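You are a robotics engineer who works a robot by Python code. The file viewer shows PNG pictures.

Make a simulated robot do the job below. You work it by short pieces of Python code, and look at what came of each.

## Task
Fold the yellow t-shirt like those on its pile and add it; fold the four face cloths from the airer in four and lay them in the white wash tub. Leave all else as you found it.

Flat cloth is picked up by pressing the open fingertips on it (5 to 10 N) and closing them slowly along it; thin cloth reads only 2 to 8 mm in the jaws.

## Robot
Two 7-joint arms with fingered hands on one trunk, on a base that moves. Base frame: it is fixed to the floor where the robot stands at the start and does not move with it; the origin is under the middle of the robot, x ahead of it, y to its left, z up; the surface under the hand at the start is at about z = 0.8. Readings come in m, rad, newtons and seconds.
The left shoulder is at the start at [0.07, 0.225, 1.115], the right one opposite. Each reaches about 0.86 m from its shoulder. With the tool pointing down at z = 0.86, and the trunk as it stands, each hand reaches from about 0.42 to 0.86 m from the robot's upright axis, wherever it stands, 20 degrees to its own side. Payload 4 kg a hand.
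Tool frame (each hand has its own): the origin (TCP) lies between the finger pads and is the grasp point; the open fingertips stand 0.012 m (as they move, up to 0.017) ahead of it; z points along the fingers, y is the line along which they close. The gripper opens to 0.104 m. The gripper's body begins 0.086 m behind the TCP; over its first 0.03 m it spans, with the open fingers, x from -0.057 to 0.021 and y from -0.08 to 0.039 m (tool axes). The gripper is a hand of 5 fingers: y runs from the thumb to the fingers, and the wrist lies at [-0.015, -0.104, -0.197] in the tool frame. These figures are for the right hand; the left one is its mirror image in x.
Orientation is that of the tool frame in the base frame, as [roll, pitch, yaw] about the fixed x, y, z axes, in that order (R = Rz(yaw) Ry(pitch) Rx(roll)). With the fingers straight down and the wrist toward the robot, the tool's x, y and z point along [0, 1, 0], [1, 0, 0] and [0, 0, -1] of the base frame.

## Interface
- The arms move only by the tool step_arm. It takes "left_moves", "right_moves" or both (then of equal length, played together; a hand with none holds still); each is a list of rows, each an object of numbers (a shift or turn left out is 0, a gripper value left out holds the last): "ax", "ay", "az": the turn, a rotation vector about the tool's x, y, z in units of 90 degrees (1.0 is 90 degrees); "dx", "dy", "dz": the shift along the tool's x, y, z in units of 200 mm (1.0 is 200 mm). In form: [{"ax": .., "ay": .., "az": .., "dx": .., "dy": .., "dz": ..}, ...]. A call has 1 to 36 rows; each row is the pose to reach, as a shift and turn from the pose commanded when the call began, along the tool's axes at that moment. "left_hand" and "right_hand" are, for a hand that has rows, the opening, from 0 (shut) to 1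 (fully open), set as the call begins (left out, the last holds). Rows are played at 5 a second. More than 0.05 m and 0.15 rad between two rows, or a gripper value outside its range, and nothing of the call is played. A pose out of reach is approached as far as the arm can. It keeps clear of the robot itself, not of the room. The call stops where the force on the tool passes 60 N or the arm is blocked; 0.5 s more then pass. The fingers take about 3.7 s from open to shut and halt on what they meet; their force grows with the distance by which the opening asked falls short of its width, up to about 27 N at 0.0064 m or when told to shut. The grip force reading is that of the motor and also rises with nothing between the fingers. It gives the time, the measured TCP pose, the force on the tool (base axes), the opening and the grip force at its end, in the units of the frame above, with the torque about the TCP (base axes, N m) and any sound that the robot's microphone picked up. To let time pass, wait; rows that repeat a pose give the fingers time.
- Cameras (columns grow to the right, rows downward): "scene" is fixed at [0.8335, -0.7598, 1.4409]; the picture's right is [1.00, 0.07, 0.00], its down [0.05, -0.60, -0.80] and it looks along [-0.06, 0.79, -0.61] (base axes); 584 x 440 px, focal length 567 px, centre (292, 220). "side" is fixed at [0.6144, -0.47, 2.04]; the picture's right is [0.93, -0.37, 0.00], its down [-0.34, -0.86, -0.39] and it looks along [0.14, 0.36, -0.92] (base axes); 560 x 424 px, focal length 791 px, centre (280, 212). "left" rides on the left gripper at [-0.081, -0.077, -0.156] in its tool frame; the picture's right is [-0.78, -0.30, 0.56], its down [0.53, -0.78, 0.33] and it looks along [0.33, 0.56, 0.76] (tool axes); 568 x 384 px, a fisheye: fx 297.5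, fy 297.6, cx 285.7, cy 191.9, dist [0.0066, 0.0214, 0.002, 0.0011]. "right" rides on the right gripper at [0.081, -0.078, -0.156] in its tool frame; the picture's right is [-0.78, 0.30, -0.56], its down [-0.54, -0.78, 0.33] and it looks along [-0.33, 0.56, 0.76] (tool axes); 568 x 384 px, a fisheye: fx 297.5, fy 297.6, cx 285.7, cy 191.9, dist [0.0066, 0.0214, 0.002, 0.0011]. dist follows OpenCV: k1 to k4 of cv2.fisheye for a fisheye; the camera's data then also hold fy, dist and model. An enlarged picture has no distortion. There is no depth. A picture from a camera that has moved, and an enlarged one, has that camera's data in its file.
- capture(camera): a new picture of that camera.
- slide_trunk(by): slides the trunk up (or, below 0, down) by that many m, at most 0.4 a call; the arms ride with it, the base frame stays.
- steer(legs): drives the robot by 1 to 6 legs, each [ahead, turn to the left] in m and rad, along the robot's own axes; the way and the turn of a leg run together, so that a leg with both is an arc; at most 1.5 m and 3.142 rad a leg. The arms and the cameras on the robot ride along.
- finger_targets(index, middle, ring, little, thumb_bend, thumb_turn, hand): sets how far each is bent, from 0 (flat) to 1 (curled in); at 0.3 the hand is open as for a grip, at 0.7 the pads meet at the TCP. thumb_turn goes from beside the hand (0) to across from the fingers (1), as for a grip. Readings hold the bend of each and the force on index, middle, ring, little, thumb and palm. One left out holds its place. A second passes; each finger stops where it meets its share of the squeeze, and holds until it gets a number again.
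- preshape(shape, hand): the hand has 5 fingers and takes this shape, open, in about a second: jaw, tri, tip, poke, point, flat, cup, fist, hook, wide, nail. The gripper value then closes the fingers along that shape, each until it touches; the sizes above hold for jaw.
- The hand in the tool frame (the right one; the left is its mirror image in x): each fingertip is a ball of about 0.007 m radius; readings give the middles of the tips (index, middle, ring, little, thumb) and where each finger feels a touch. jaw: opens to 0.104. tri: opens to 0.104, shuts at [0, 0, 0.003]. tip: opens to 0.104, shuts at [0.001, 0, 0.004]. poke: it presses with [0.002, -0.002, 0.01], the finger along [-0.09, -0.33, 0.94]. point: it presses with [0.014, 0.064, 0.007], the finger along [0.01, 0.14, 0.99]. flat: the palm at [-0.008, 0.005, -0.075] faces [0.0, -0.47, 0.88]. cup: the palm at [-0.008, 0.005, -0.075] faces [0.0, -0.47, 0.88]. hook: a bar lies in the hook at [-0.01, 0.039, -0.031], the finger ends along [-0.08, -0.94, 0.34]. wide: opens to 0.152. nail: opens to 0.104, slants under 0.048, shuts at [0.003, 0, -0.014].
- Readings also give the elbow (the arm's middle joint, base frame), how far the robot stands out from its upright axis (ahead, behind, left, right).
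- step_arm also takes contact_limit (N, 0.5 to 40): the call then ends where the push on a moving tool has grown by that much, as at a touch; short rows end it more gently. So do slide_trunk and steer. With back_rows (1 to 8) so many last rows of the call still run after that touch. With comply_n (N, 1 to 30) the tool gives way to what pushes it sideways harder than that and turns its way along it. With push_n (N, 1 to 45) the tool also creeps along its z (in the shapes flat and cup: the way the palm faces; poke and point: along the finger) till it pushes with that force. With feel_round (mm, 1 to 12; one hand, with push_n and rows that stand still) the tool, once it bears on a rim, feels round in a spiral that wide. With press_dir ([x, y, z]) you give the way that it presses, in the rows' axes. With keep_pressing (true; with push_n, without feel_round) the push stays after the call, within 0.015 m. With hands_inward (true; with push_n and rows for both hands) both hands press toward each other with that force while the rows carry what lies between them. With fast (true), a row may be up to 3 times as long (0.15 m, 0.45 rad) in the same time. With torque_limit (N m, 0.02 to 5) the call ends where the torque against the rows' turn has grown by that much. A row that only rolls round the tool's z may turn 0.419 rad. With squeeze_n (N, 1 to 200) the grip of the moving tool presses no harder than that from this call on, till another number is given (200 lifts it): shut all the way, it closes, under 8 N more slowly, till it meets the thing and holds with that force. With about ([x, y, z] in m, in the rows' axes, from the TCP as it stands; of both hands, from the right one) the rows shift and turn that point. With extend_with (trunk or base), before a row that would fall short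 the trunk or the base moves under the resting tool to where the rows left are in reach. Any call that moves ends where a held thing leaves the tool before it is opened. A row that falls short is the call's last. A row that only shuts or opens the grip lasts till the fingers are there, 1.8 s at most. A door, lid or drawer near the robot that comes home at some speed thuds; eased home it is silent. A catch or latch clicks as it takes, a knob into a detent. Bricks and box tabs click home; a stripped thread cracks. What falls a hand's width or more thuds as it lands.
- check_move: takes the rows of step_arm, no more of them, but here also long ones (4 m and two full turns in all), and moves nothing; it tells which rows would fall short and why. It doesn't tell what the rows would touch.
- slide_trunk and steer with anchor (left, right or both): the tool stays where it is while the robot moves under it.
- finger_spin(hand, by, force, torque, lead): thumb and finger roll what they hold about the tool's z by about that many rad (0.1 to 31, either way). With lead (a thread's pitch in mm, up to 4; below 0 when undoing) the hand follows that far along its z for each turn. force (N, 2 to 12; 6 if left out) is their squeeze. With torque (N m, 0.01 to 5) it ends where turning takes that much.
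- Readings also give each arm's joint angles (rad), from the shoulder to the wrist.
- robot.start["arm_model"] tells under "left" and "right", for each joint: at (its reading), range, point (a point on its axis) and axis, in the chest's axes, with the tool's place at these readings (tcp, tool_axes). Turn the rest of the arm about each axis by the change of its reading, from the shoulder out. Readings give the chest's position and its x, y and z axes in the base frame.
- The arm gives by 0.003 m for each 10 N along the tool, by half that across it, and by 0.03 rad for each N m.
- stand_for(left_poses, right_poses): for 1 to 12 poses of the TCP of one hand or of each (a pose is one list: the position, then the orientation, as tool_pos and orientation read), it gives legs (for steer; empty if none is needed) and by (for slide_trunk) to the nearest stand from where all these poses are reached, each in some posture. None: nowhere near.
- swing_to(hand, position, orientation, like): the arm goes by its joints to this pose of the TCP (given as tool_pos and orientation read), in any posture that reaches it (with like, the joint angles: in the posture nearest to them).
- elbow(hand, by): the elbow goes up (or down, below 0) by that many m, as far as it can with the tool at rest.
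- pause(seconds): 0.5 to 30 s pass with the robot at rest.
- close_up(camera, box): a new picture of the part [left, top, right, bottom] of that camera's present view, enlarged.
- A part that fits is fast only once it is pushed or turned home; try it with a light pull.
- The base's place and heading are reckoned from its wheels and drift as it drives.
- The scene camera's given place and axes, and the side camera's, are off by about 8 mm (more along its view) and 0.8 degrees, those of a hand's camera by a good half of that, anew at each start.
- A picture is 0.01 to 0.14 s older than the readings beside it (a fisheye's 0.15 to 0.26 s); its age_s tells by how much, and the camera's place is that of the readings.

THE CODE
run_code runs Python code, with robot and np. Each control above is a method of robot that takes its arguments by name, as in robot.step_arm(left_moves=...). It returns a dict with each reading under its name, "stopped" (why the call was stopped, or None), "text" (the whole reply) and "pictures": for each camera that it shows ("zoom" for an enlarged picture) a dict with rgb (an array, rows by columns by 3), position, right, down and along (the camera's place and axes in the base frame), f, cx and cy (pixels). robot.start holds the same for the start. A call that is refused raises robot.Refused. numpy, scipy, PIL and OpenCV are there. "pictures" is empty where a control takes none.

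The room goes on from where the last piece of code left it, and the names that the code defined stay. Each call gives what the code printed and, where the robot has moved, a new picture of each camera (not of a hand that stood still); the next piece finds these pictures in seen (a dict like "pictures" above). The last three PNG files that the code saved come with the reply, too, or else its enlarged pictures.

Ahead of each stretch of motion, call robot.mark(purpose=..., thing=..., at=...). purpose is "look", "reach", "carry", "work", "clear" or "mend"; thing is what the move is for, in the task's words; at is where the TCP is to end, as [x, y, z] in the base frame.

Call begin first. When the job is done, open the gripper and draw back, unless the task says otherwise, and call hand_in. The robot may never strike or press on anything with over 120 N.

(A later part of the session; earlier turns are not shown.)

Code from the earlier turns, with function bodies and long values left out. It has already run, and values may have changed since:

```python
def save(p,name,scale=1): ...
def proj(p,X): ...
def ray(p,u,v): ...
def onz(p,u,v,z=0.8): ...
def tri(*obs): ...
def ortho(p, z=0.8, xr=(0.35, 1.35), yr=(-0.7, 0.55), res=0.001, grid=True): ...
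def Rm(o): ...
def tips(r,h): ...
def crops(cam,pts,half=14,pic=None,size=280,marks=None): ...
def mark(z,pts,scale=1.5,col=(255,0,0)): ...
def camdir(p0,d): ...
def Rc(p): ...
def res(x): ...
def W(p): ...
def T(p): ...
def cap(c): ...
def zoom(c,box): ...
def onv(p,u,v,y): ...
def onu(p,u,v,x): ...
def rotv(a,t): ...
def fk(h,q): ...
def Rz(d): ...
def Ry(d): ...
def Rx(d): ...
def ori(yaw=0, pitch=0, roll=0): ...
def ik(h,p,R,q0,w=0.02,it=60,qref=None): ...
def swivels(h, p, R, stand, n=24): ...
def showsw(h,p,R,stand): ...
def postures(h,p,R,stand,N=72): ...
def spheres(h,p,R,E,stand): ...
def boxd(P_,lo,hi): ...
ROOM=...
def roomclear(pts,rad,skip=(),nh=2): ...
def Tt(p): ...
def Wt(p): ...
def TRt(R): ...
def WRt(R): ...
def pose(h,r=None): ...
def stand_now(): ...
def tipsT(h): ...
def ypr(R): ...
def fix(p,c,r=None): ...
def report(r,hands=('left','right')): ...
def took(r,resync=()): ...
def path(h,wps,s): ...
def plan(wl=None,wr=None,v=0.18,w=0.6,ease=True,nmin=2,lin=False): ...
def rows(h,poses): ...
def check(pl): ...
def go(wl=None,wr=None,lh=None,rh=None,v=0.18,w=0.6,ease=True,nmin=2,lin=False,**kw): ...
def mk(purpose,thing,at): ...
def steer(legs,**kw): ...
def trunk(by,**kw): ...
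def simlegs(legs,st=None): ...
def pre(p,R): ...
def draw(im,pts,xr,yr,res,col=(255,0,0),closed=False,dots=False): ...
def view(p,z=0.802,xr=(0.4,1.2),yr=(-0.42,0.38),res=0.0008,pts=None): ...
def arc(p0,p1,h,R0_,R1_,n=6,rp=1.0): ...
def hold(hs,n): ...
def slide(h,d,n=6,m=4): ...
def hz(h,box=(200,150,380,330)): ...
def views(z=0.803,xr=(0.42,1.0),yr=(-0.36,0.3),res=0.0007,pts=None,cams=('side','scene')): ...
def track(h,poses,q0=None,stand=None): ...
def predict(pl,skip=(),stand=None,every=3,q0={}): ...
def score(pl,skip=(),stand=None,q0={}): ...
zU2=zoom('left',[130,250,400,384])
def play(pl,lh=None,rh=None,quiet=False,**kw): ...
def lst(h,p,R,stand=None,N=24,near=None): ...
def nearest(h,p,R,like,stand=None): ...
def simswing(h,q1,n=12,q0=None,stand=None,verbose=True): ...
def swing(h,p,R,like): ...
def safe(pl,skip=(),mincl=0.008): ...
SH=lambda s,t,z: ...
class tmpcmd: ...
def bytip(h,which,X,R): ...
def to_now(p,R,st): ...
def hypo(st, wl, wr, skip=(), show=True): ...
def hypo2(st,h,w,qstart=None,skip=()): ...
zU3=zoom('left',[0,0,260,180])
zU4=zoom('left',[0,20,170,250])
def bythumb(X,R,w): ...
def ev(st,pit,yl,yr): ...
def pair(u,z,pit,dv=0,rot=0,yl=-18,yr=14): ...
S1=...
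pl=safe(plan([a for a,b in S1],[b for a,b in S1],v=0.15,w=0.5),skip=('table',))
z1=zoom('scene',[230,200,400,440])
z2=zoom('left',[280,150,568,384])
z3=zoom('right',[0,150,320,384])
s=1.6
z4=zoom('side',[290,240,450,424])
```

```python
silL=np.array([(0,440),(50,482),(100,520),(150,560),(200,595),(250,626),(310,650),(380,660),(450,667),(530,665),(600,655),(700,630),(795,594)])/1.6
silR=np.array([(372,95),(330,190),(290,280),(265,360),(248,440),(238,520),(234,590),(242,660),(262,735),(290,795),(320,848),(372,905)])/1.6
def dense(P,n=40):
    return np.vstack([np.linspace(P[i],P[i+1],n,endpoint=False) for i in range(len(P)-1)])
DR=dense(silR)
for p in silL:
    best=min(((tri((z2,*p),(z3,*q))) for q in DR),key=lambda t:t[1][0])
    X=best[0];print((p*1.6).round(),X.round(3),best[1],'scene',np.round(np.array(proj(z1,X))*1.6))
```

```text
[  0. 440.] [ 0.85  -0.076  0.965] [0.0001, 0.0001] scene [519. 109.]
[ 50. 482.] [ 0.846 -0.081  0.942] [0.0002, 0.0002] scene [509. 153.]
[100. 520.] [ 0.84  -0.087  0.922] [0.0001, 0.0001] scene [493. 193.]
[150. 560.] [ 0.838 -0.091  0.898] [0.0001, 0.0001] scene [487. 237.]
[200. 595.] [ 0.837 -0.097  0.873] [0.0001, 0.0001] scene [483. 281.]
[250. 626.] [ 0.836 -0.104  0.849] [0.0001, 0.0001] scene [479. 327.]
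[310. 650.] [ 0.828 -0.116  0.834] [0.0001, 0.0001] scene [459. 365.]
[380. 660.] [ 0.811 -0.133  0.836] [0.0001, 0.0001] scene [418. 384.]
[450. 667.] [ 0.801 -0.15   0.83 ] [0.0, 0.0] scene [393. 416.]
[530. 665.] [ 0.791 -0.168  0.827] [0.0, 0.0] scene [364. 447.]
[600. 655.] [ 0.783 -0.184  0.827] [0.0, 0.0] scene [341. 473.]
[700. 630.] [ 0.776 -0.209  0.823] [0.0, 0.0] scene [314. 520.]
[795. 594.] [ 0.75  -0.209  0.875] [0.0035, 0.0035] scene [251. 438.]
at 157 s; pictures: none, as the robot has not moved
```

```python
mk('carry','yellow t-shirt',[1.05,-0.24,1.04])
a,b=pair(0.85,1.042,43,-0.024,3,-22,9)
r=play(safe(plan([a],[b],v=0.1),skip=('table',)),quiet=True)
r=steer([[0.2,0]])
```

```text
{'left': ((0.048, 'teal5'), 'err 0.000', 'dq 0.04', 'lim 0.67', array([0.4 , 0.16, 1.1 ]), array([ 0.97,  0.3 , -0.96,  1.17,  0.12, -0.38,  0.78])), 'right': ((0.126, 'counter9'), 'err 0.000', 'dq 0.05', 'lim 0.42', array([ 0.36, -0.38,  1.03]), array([ 0.71,  0.03, -0.33,  1.23, -0.08, -0.53,  0.32]))}
t 160.3 stopped: None stand [ 0.267 -0.149  0.208  1.269]
  left [ 1.0521 -0.1072  1.0415] ypr [-22.2  42.9   0. ] F [ 0.3 -0.2  1. ] w 0.0 gf 26.8 ff [0.0, 0.0, 0.0, 0.1, 0.1, 0.0] elbow [0.604 0.161 1.098] q [ 0.97  0.3  -0.96  1.17  0.13 -0.38  0.76]
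  right [ 1.0585 -0.2368  1.0403] ypr [ 9.2 43.1 -0.2] F [-0.6  0.3 -1.6] w 0.0 gf 27.2 ff [0.0, 0.1, 0.0, 0.0, 0.1, 0.1] elbow [ 0.565 -0.376  1.032] q [ 0.71  0.03 -0.34  1.23 -0.08 -0.53  0.31]
at 160 s; pictures: scene, right, left, side
```

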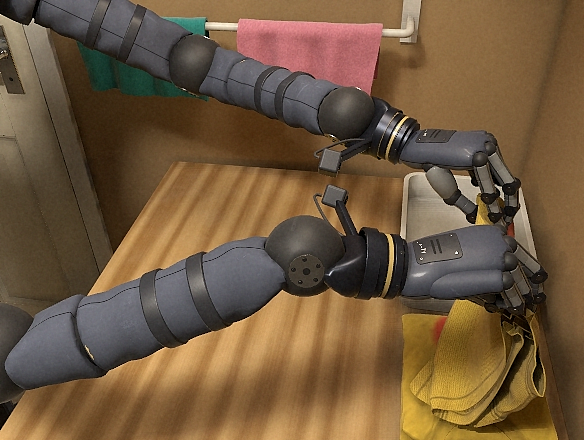

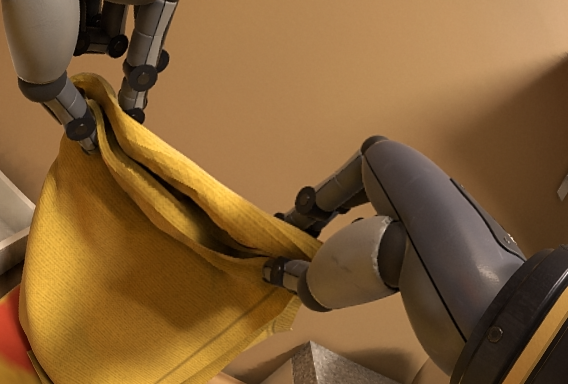

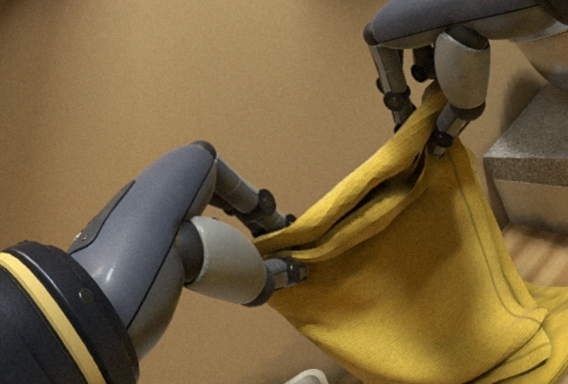

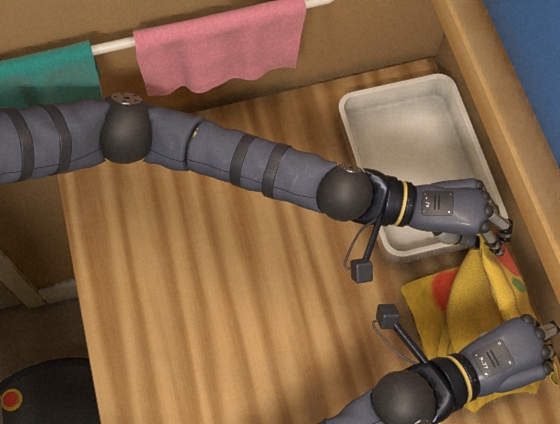

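```python
z1=zoom('scene',[390,270,570,440]);z2=zoom('left',[280,150,568,384]);z3=zoom('right',[0,150,320,384])
save(z1['rgb'],'a.png',1.8);save(z2['rgb'],'b.png',1.6);save(z3['rgb'],'c.png',1.6)
```

```text
at 162 s; pictures: a.png, b.png, c.png
```

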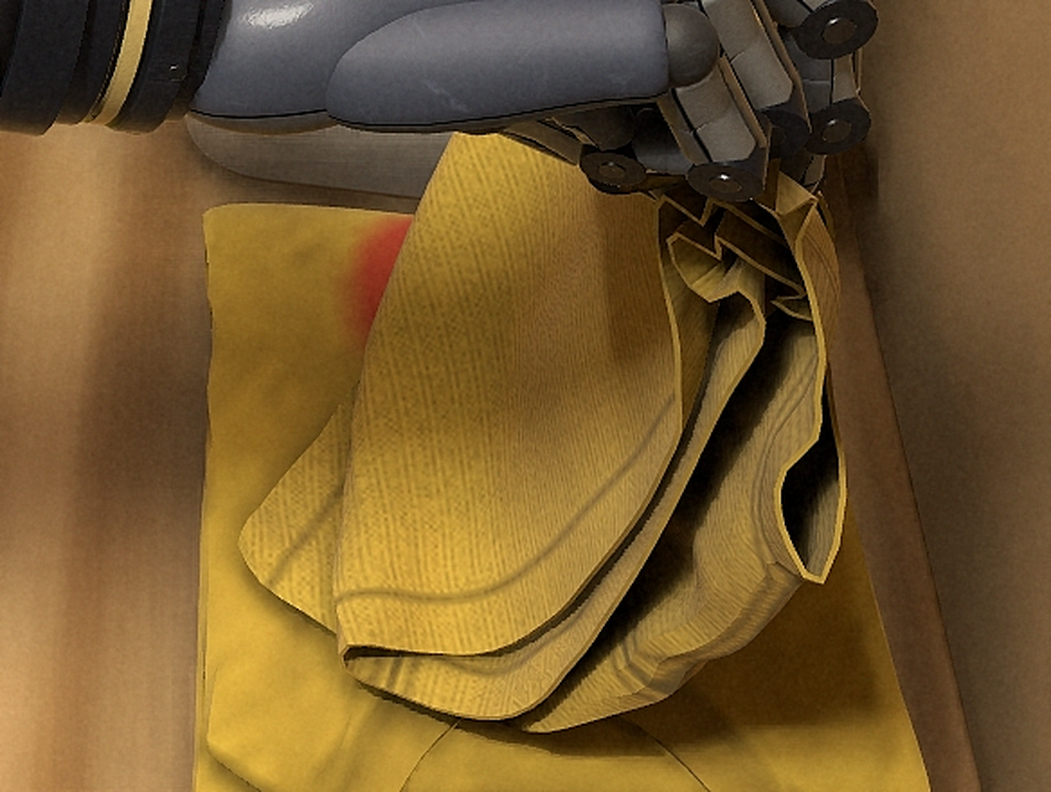

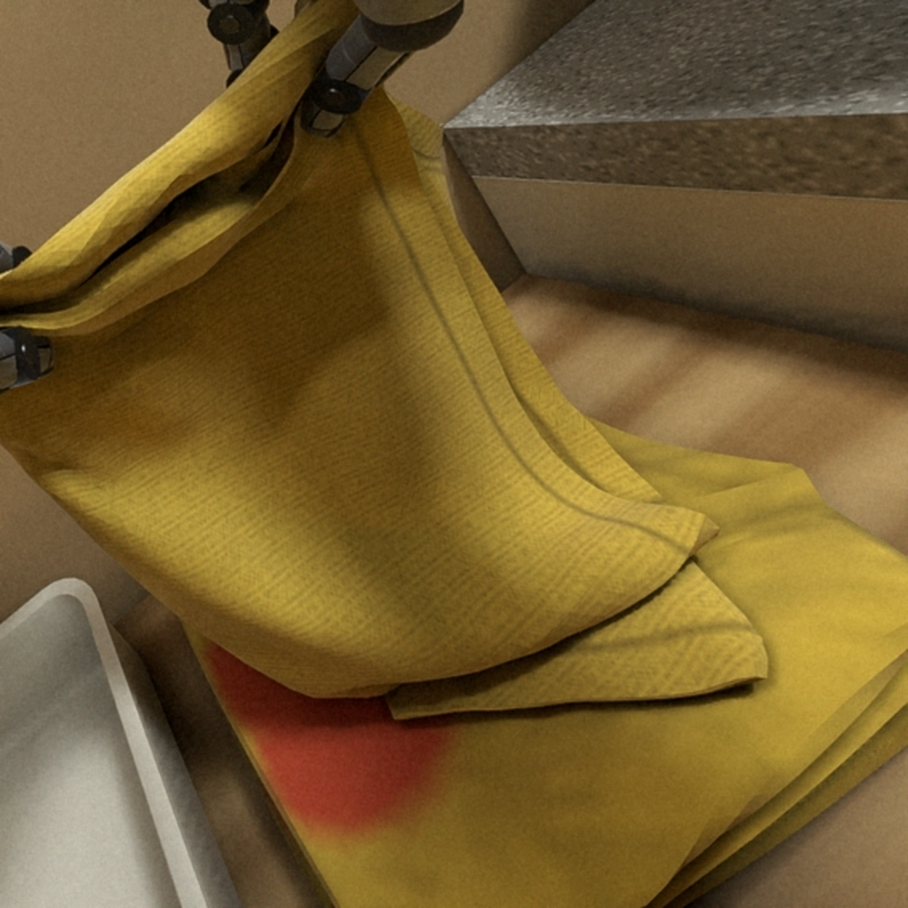

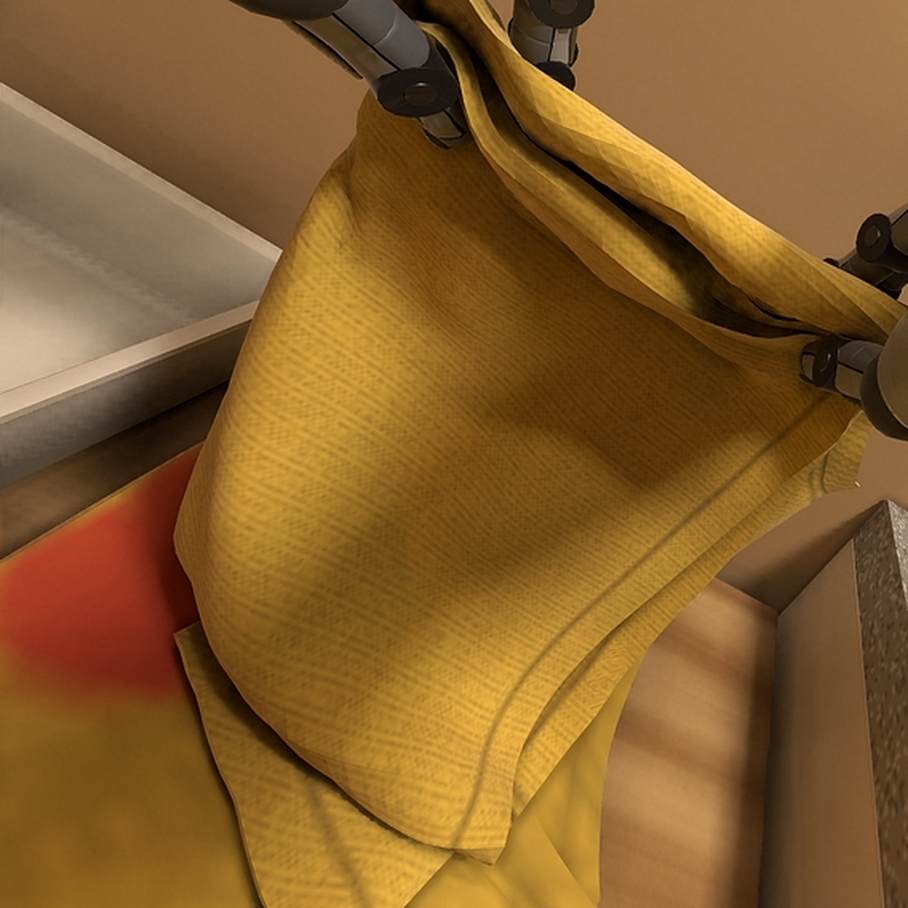

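```python
s=1.6;t=1.8
print('hem corner',tri((z1,345/t,655/t),(z2,718/s,530/s),(z3,495/s,863/s)))
print('sleeve c1',tri((z1,242/t,550/t),(z2,766/s,672/s)))
print('sleeve c2',tri((z3,175/s,634/s),(z2,395/s,718/s)))
print('fold bottom',tri((z3,175/s,548/s),(z2,310/s,696/s)))
print('collar tip',tri((z1,820/t,582/t),(z3,858/s,487/s)))
silL=np.array([(0,440),(60,505),(120,565),(180,615),(240,657),(310,696),(400,682),(500,664),(580,632),(650,595),(718,530)])/1.6
silR=np.array([(358,110),(352,145),(300,215),(255,320),(215,420),(190,480),(175,548),(195,600),(205,640),(245,705),(300,757),(380,820),(440,848),(495,863)])/1.6
DR=dense(silR)
for p in silL:
    best=min(((tri((z2,*p),(z3,*q))) for q in DR),key=lambda t:t[1][0])
    X=best[0];print((p*1.6).round(),X.round(3),best[1],'scene',np.round(np.array(proj(z1,X))*1.8))
# hem edge
hs=np.array([(660,200),(675,300),(682,420),(660,490),(610,570),(560,620),(500,652),(420,655),(345,650)])/t
hl=dense(np.array([(385,90),(410,150),(440,250),(490,370),(540,440),(590,485),(650,503),(700,512)])/s)
for p in hs:
    best=min(((tri((z1,*p),(z2,*q))) for q in hl),key=lambda t:t[1][0]);print('hem',(p*t).round(),best[0].round(3),best[1])
```

```text
hem corner (array([ 0.99566532, -0.24325606,  0.85156717]), [0.0039, 0.0029, 0.0011])
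sleeve c1 (array([ 0.96981452, -0.21224515,  0.84757187]), [0.0039, 0.0039])
sleeve c2 (array([ 1.01787391, -0.12206963,  0.8483069 ]), [0.0009, 0.0009])
fold bottom (array([ 1.03147494, -0.1026482 ,  0.85867069]), [0.0019, 0.0019])
collar tip (array([ 1.07337206, -0.29744754,  0.97554091]), [0.0026, 0.0026])
[  0. 440.] [ 1.053 -0.073  1.008] [0.0, 0.0] scene [ 642. -214.]
[ 60. 505.] [ 1.052 -0.074  0.974] [0.0, 0.0] scene [ 614. -112.]
[120. 565.] [ 1.052 -0.076  0.938] [0.0001, 0.0001] scene [588. -11.]
[180. 615.] [ 1.048 -0.082  0.908] [0.0, 0.0] scene [556.  79.]
[240. 657.] [ 1.039 -0.091  0.886] [0.0, 0.0] scene [513. 150.]
[310. 696.] [ 1.029 -0.103  0.866] [0.0001, 0.0001] scene [468. 223.]
[400. 682.] [ 1.006 -0.13   0.881] [0.0, 0.0] scene [399. 250.]
[500. 664.] [ 0.994 -0.157  0.879] [0.0, 0.0] scene [359. 321.]
[580. 632.] [ 0.991 -0.181  0.873] [0.0001, 0.0001] scene [346. 404.]
[650. 595.] [ 0.987 -0.204  0.872] [0.0, 0.0] scene [334. 472.]
[718. 530.] [ 0.983 -0.228  0.882] [0.0, 0.0] scene [323. 522.]
hem [660. 200.] [ 1.034 -0.249  1.029] [0.0007, 0.0007]
hem [675. 300.] [ 1.042 -0.253  1.004] [0.0001, 0.0001]
hem [682. 420.] [ 1.051 -0.252  0.965] [0.0, 0.0]
hem [660. 490.] [ 1.053 -0.247  0.934] [0.0001, 0.0001]
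hem [610. 570.] [ 1.05  -0.24   0.893] [0.0001, 0.0001]
hem [560. 620.] [ 1.043 -0.237  0.867] [0.0001, 0.0001]
hem [500. 652.] [ 1.031 -0.237  0.85 ] [0.0001, 0.0001]
hem [420. 655.] [ 1.011 -0.243  0.852] [0.0, 0.0]
hem [345. 650.] [ 0.996 -0.244  0.856] [0.0055, 0.0055]
at 162 s; pictures: none, as the robot has not moved
```

```python
S2=[pair(1.095,1.04,43,-0.022,3,-22,9),pair(1.112,1.03,43,-0.022,3,-22,9),pair(1.107,1.003,43,-0.022,3,-22,9),pair(1.083,0.978,43,-0.022,3,-22,9)]
pl=safe(plan([a for a,b in S2],[b for a,b in S2],v=0.07))
mk('carry','yellow t-shirt',[0.998,-0.238,0.865])
r=play(pl)
z1=zoom('scene',[390,270,584,440]);z2=zoom('left',[280,150,568,384]);z3=zoom('side',[390,220,560,424])
save(z1['rgb'],'a.png',1.8);save(z2['rgb'],'b.png',1.6);save(z3['rgb'],'c.png',1.6)
```

```text
{'left': ((0.05, 'teal5'), 'err 0.000', 'dq 0.14', 'lim 0.53', array([0.61, 0.11, 1.09]), array([ 0.94,  0.15, -0.88,  0.83,  0.08, -0.14,  0.68])), 'right': ((0.058, 'back15'), 'err 0.000', 'dq 0.13', 'lim 0.37', array([ 0.58, -0.36,  1.04]), array([ 0.76, -0.03, -0.29,  0.92, -0.15, -0.28,  0.33]))}
t 164.7 stopped: None stand [ 0.265 -0.149  0.208  1.269]
  left [ 1.0789 -0.1077  0.9787] ypr [-22.2  43.    0.1] F [-1.9  1.1  3. ] w 0.0 gf 27.6 ff [0.1, 0.0, 0.0, 0.0, 0.0, 0.1] elbow [0.608 0.114 1.087] q [ 0.95  0.16 -0.88  0.82  0.11 -0.14  0.65]
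  right [ 1.0853 -0.2379  0.9788] ypr [ 9.2 43.2 -0.2] F [-2.   1.2 -1.1] w 0.0 gf 27.2 ff [0.0, 0.0, 0.0, 0.1, 0.0, 0.1] elbow [ 0.578 -0.364  1.044] q [ 0.77 -0.   -0.33  0.92 -0.18 -0.28  0.4 ]
  extra {"left joints allow a turn about the tool's z of": [0.698, -0.524], "right joints allow a turn about the tool's z of": [0.175, -0.349]}
at 165 s; pictures: scene, right, left, side, a.png, b.png, c.png
```

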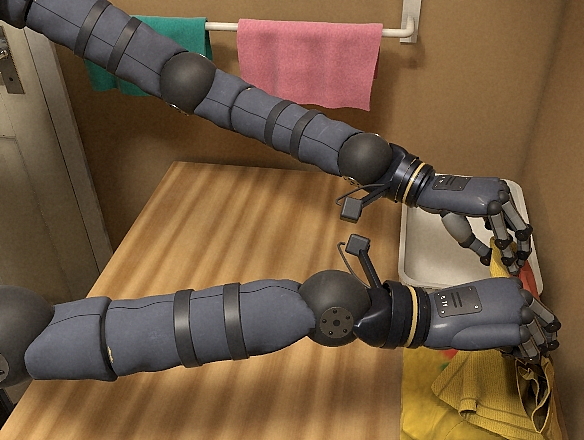

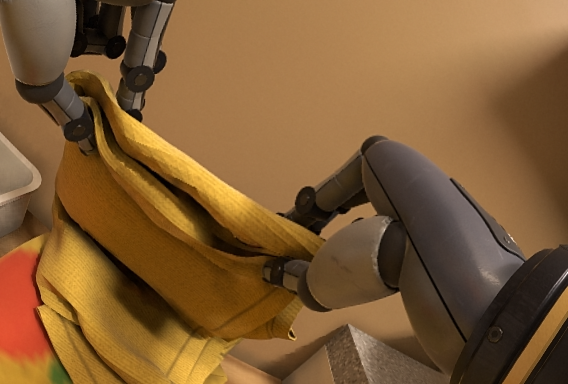

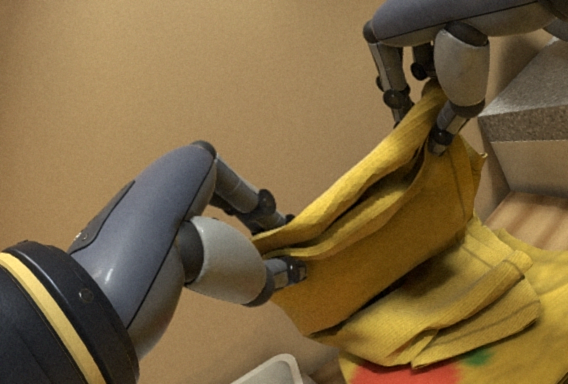

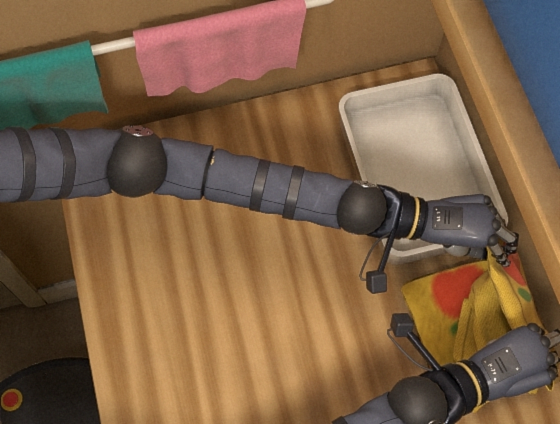

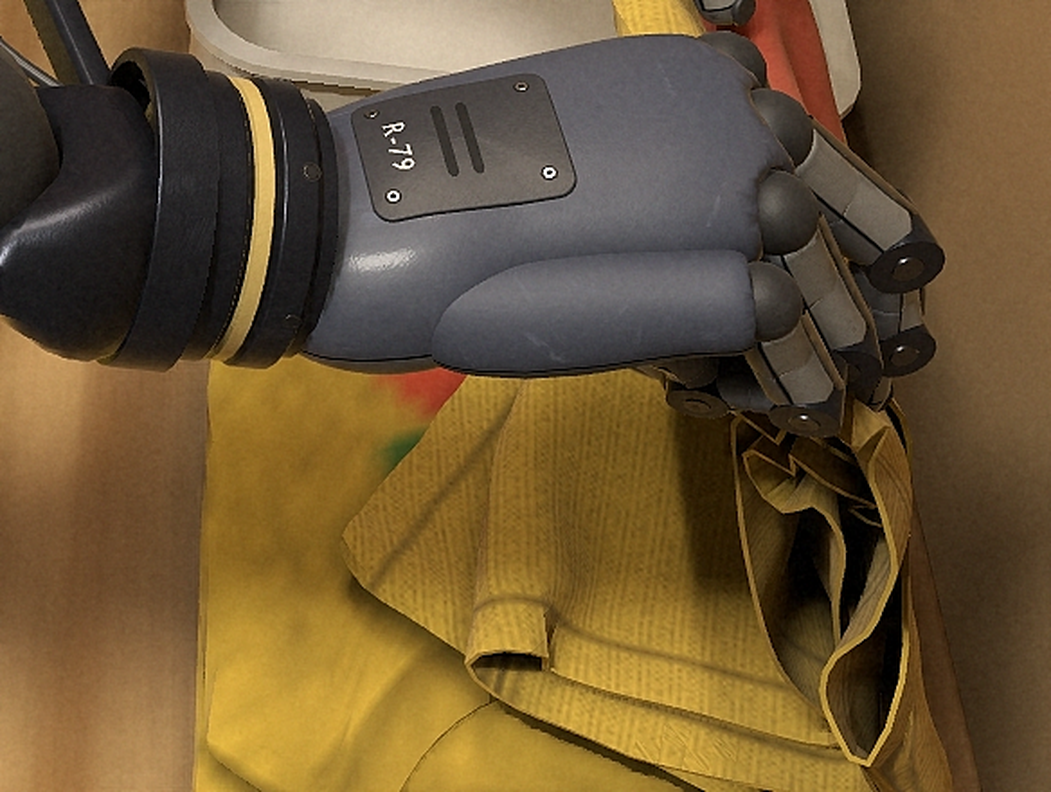

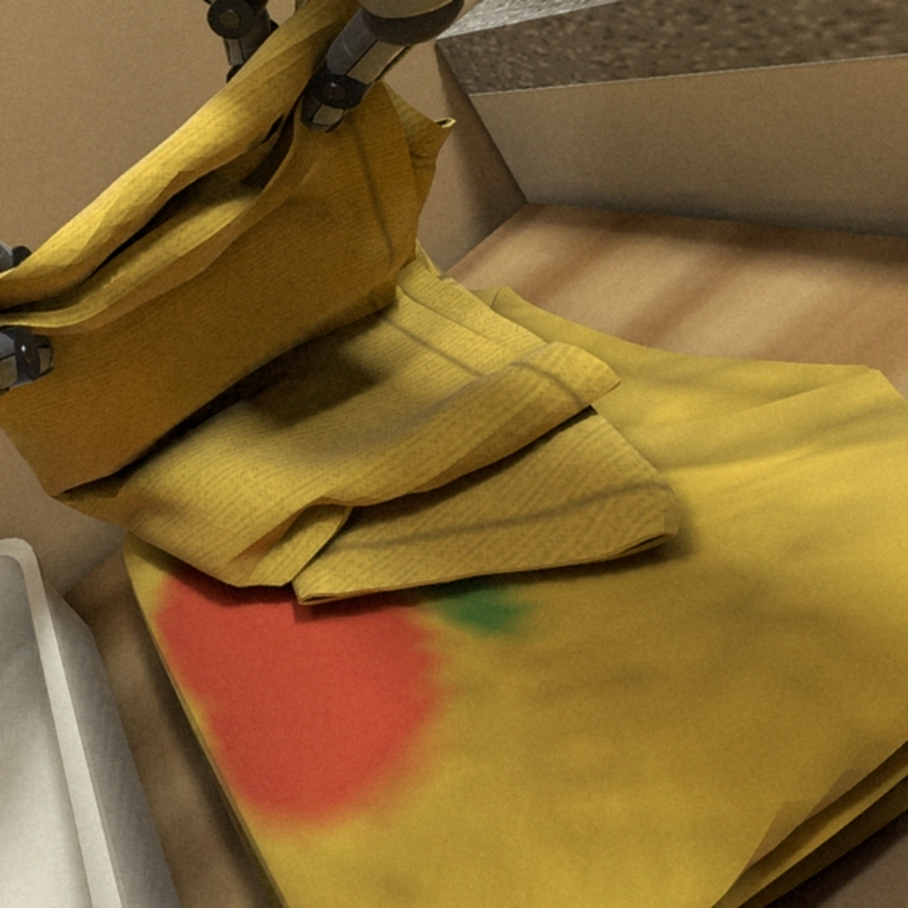

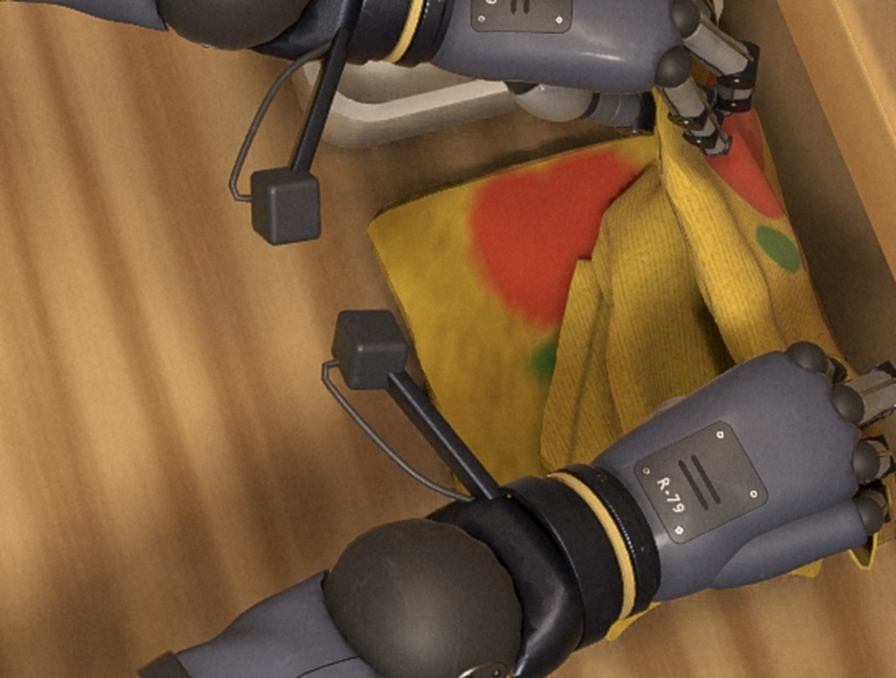

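```python
S2=[pair(1.045,0.952,45,-0.022,3,-22,8),pair(1.012,0.91,48,-0.022,3,-23,7),pair(0.999,0.868,50,-0.022,3,-24,6)]
pl=safe(plan([a for a,b in S2],[b for a,b in S2],v=0.08))
r=play(pl)
z1=zoom('scene',[390,270,584,440]);z2=zoom('left',[240,150,568,384]);z3=zoom('side',[390,220,560,424])
save(z1['rgb'],'a.png',1.8);save(z2['rgb'],'b.png',1.6);save(z3['rgb'],'c.png',1.6)
```

```text
{'left': ((0.028, 'tub14'), 'err 0.000', 'dq 0.07', 'lim 0.47', array([0.52, 0.09, 0.99]), array([ 0.53,  0.06, -0.49,  0.91, -0.22,  0.16,  0.51])), 'right': ((0.051, 'counter6'), 'err 0.000', 'dq 0.08', 'lim 0.18', array([ 0.48, -0.3 ,  0.98]), array([ 0.42, -0.22,  0.06,  1.  , -0.55,  0.11,  0.32]))}
t 169.8 stopped: None stand [ 0.265 -0.148  0.208  1.27 ]
  left [ 0.9939 -0.1078  0.8696] ypr [-23.9  50.2   0.1] F [-0.4  2.6  1.9] w 0.0 gf 27.0 ff [0.0, 0.0, 0.0, 0.0, 0.1, 0.1] elbow [0.514 0.089 0.993] q [ 0.52  0.06 -0.48  0.92 -0.21  0.16  0.49]
  right [ 1.0017 -0.2379  0.8689] ypr [ 6.1 50.  -0.2] F [-1.4  0.2 -0.4] w 0.0 gf 26.7 ff [0.0, 0.1, 0.0, 0.0, 0.0, 0.0] elbow [ 0.529 -0.424  1.006] q [ 0.59  0.2  -0.86  1.   -1.35 -0.48  1.99]
  extra {"left joints allow a turn about the tool's z of": [5.236, -0.349], "right joints allow a turn about the tool's z of": [1.396, -1.571]}
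at 170 s; pictures: scene, right, left, side, a.png, b.png, c.png
```

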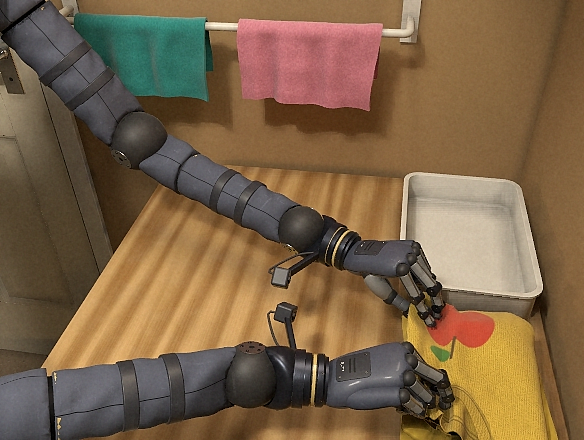

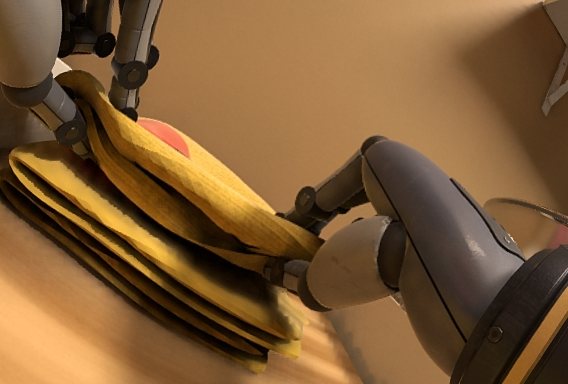

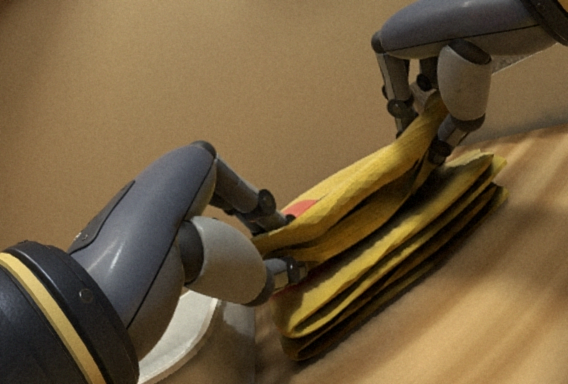

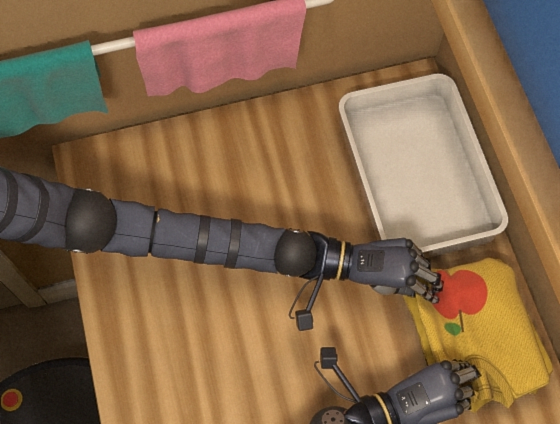

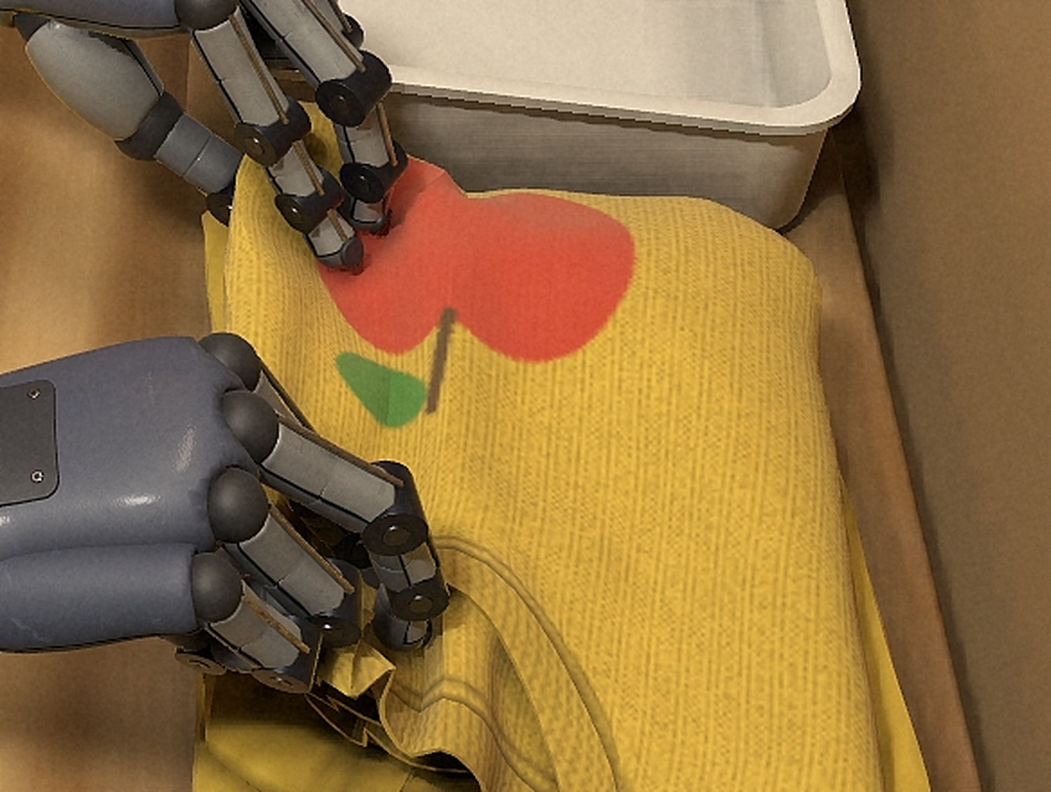

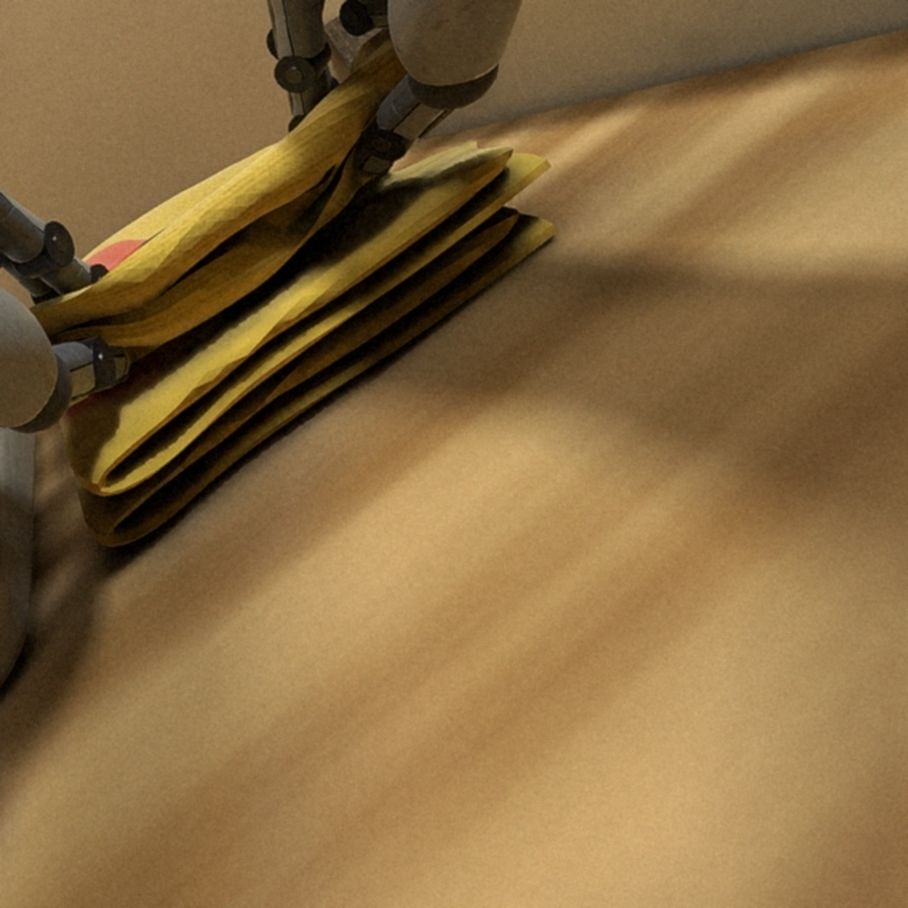

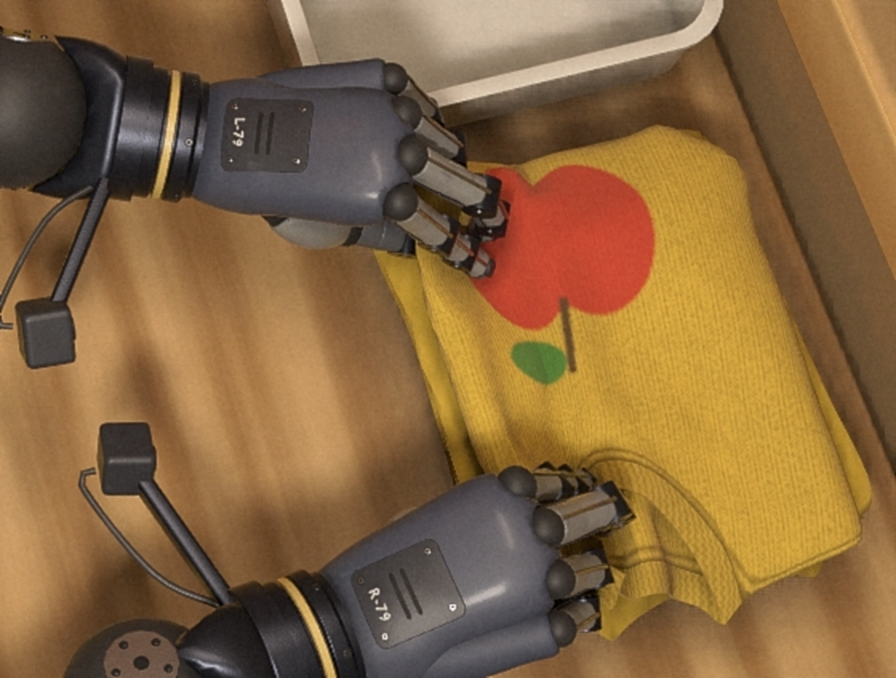

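```python
a=view(z3,0.855,(0.90,1.2),(-0.34,-0.02),0.0005,[])
b=view(z1,0.855,(0.90,1.2),(-0.34,-0.02),0.0005,[])
save(np.hstack([a,b]),'a.png',1)
print(tipsT('left').round(3),tipsT('right').round(3))
```

```text
[[ 0.995 -0.118  0.869]
 [ 1.004 -0.102  0.87 ]
 [ 0.955 -0.064  0.907]
 [ 0.956 -0.051  0.91 ]
 [ 0.988 -0.105  0.855]] [[ 1.005 -0.228  0.869]
 [ 1.01  -0.245  0.869]
 [ 0.951 -0.268  0.907]
 [ 0.949 -0.28   0.91 ]
 [ 0.995 -0.24   0.855]]
at 170 s; pictures: a.png
```

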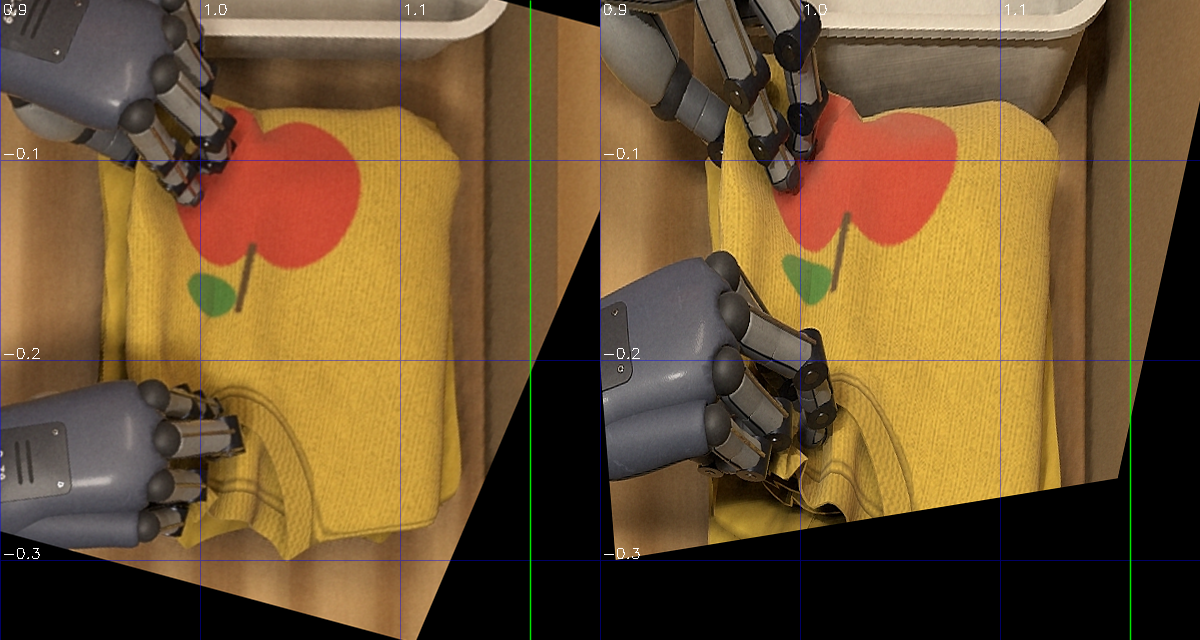

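```python
print('orange near edge at rail',tri((zU2,138/1.8,797/1.8),(zU3,205/1.6,155/1.6),(zU4,520/1.7,382/1.7)))
print('purple far edge at rail',tri((zU2,100/1.8,895/1.8),(zU3,75/1.6,110/1.6),(zU4,460/1.7,352/1.7)))
print('orange near bottom',tri((zU2,265/1.8,748/1.8),(zU3,343/1.6,331/1.6),(zU4,581/1.7,510/1.7)))
print('orange far bottom',tri((zU2,360/1.8,405/1.8),(zU3,670/1.6,385/1.6),(zU4,820/1.7,592/1.7)))
print('purple far bottom',tri((zU2,215/1.8,871/1.8),(zU3,198/1.6,291/1.6),(zU4,497/1.7,467/1.7)))
print([z['position'].round(3) if hasattr(z['position'],'round') else z['position'] for z in (zU2,zU3,zU4)])
save(zU3['rgb'],'a.png',1.6);save(zU4['rgb'],'b.png',1.7)
```

```text
orange near edge at rail (array([0.63378842, 0.26703914, 1.40718886]), [0.0012, 0.0012, 0.0004])
purple far edge at rail (array([0.58188559, 0.25588789, 1.38970889]), [0.0008, 0.0009, 0.0002])
orange near bottom (array([0.6319426 , 0.26658098, 1.28961377]), [0.0018, 0.0015, 0.0014])
orange far bottom (array([0.85863927, 0.25439859, 1.28264313]), [0.0017, 0.0015, 0.001])
purple far bottom (array([0.57624551, 0.26234873, 1.29487102]), [0.0017, 0.0016, 0.0008])
[array([ 0.376, -0.095,  0.769]), array([ 0.395, -0.069,  0.888]), array([ 0.158, -0.099,  0.819])]
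at 170 s; pictures: a.png, b.png
```

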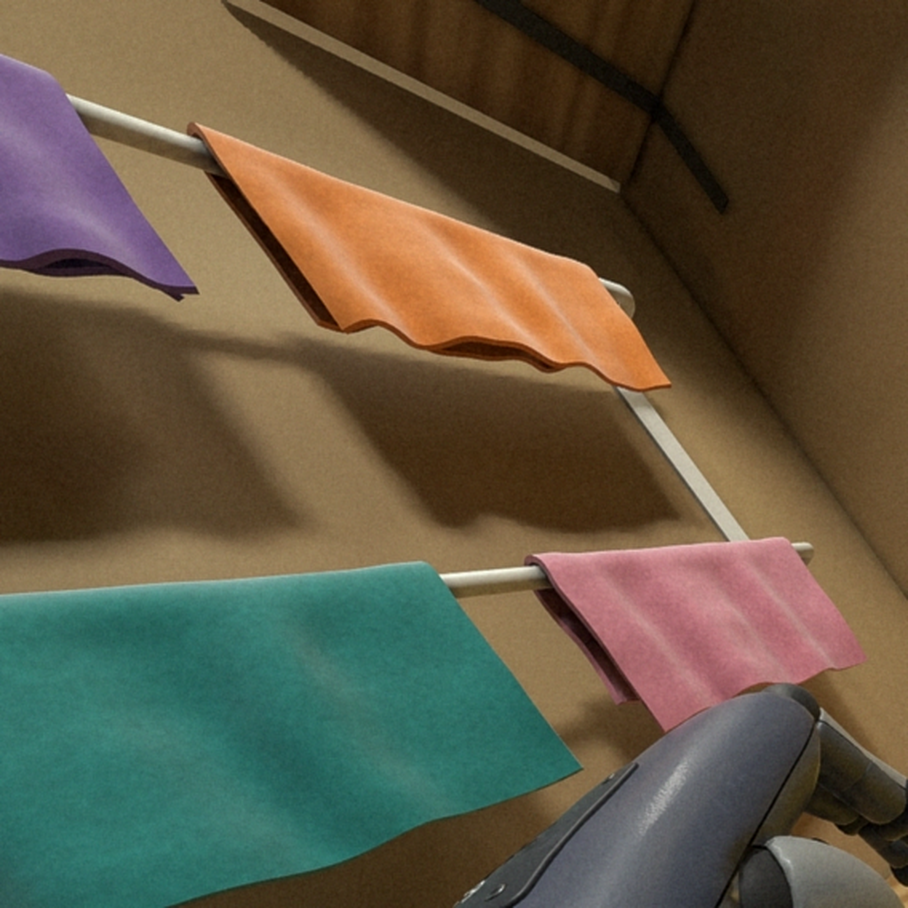

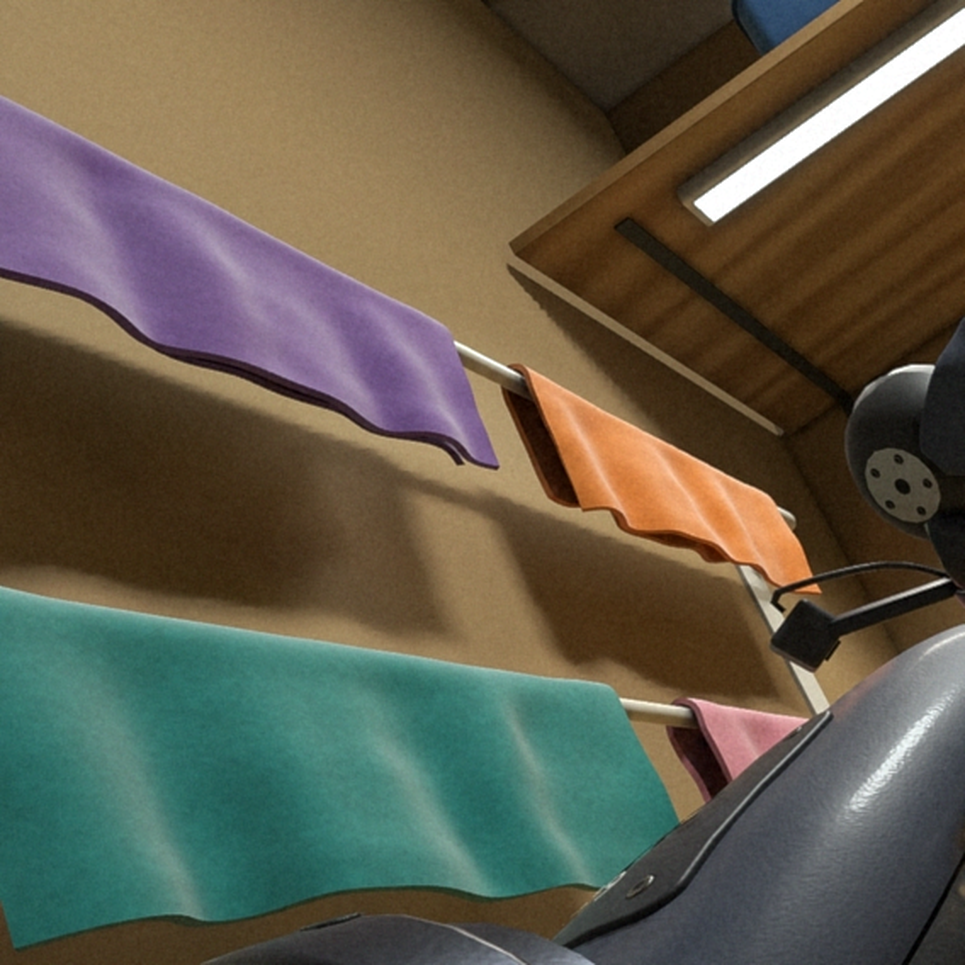

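```python
ROOM['handle']=([0.0,0.265,1.01],[0.2,0.4,1.08])
ROOM['rail2']=([0.28,0.262,1.29],[0.95,0.4,1.44])
RV,RZ,RZ2=0.279,1.121,1.42
def keyposes(yl_near,yl_far,yr):
    K=[]
    for nm,u0,z,pit,yl in [('teal',0.338,RZ,100,yl_near),('pink',0.643,RZ,100,yl_far),('purple',0.345,RZ2,70,yl_near),('orange',0.64,RZ2,70,yl_far)]:
        K+=[(nm,'left',[u0+0.025,RV,z],ori(yl,pit)),(nm,'right',[u0+0.22,RV,z],ori(yr,pit))]
    K+=[('lay','left',[0.56,0.06,0.815],ori(yl_far,45)),('lay','right',[0.755,0.06,0.815],ori(yr,45))]
    K+=[('g2','right',[0.66,0.12,0.812],ori(0,0))]
    for v in(0.05,0.185): K+=[('tubh','right',[1.105,v,0.93],ori(12,38)),('tube','right',[1.0,v,0.825],ori(12,25))]
    return K
def evalst(st,K,verbose=False):
    worst=9;out=[]
    for nm,h,p,R in K:
        q,E,m=postures(h,p,R,st,36)
        k=(q[:,1]>-0.05)&(q[:,1]<0.9)&(np.abs(q[:,2])<1.4)&(q[:,3]>0.5)&(E[:,2]<st[3]+0.05)
        if not k.any(): out.append((nm,h,None));worst=-1;continue
        q,E,m=q[k],E[k],m[k];i=np.argmax(np.minimum(m,0.45)-0.3*np.abs(q[:,1]-0.2))
        cl=roomclear(*spheres(h,np.array(p),R,E[i],st),skip=(('rail','teal','pink') if nm in('teal','pink') else ('teal','pink','rail2') if nm in('purple','orange') else ('table','tub','teal')))
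        out.append((nm,h,round(m[i],2),cl,E[i].round(2),q[i].round(1)));worst=min(worst,m[i],cl[0]*6+0.1)
    if verbose:
        for o in out: print(o)
    return worst
res=[]
for u in(0.27,0.31,0.35,0.39):
    for v in(-0.16,-0.12,-0.08):
        if np.hypot(0.495-u,-0.33-v)<0.285: continue
        for hd in(35,45,55,65):
            for zc in(1.2,1.25):
                res.append((round(evalst((u,v,hd,zc),keyposes(65,60,90)),2),u,v,hd,zc))
res.sort(reverse=True);print(res[:15])
evalst(res[0][1:],keyposes(65,60,90),True)
```

```text
[(-1, 0.35, -0.08, 65, 1.25), (-1, 0.35, -0.08, 65, 1.2), (-1, 0.35, -0.08, 55, 1.25), (-1, 0.35, -0.08, 55, 1.2), (-1, 0.35, -0.08, 45, 1.25), (-1, 0.35, -0.08, 45, 1.2), (-1, 0.35, -0.08, 35, 1.25), (-1, 0.35, -0.08, 35, 1.2), (-1, 0.31, -0.08, 65, 1.25), (-1, 0.31, -0.08, 65, 1.2), (-1, 0.31, -0.08, 55, 1.25), (-1, 0.31, -0.08, 55, 1.2), (-1, 0.31, -0.08, 45, 1.25), (-1, 0.31, -0.08, 45, 1.2), (-1, 0.31, -0.08, 35, 1.25)]
('teal', 'left', np.float64(0.18), (0.089, 'handle14'), array([ 0.06, -0.09,  0.99]), array([-0.7,  0.1, -0.3,  2.3,  0.2,  0.8, -0.5]))
('teal', 'right', np.float64(0.37), (0.077, 'table5'), array([ 0.59, -0.2 ,  0.93]), array([-0.3,  0.2, -0.5,  2.1,  0.1,  0.6, -0.1]))
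('pink', 'left', np.float64(0.37), (0.043, 'handle4'), array([0.27, 0.2 , 0.96]), array([ 0.5, -0. , -1.3,  1.6, -1.9, -1.3,  1.7]))
('pink', 'right', np.float64(0.56), (0.072, 'table5'), array([ 0.65, -0.1 ,  0.93]), array([ 0.1,  0.2,  0.4,  1.7, -0.6,  0.9,  1.2]))
('purple', 'left', None)
('purple', 'right', None)
('orange', 'left', None)
('orange', 'right', np.float64(0.45), (0.089, 'rail5'), array([0.76, 0.13, 1.11]), array([ 1.1,  0.2,  0.6,  2.1,  0.9, -1.6, -0.3]))
('lay', 'left', np.float64(0.39), (0.155, 'rail20'), array([ 0.15, -0.04,  0.94]), array([-0.4, -0. , -1.3,  1.5, -1.9, -1.3,  1.7]))
('lay', 'right', np.float64(0.43), (0.074, 'counter5'), array([ 0.52, -0.3 ,  0.99]), array([-0.7,  0. ,  0.6,  1.9,  2. , -1. , -1.8]))
('g2', 'right', np.float64(0.22), (0.059, 'pink16'), array([ 0.54, -0.2 ,  0.93]), array([-0.3,  0. , -0.4,  2.2,  2.3,  1.8, -1.8]))
('tubh', 'right', np.float64(0.55), (0.06, 'back15'), array([ 0.64, -0.13,  0.93]), array([-0. ,  0.1,  0.7,  1.9, -0.2, -0.7,  0.4]))
('tube', 'right', np.float64(0.58), (0.113, 'counter5'), array([ 0.62, -0.23,  0.94]), array([-0.3,  0.2,  0.4,  1.9, -0.4, -0.9,  0.9]))
('tubh', 'right', np.float64(0.61), (0.029, 'pink16'), array([ 0.69, -0.07,  0.94]), array([ 0.2,  0.2,  0.4,  1.6, -0.6, -0.8,  0.7]))
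('tube', 'right', np.float64(0.58), (0.026, 'pink16'), array([ 0.65, -0.12,  0.93]), array([ 0. ,  0.2,  0.2,  1.7, -0.6, -1. ,  0.9]))
at 170 s; pictures: none, as the robot has not moved
```

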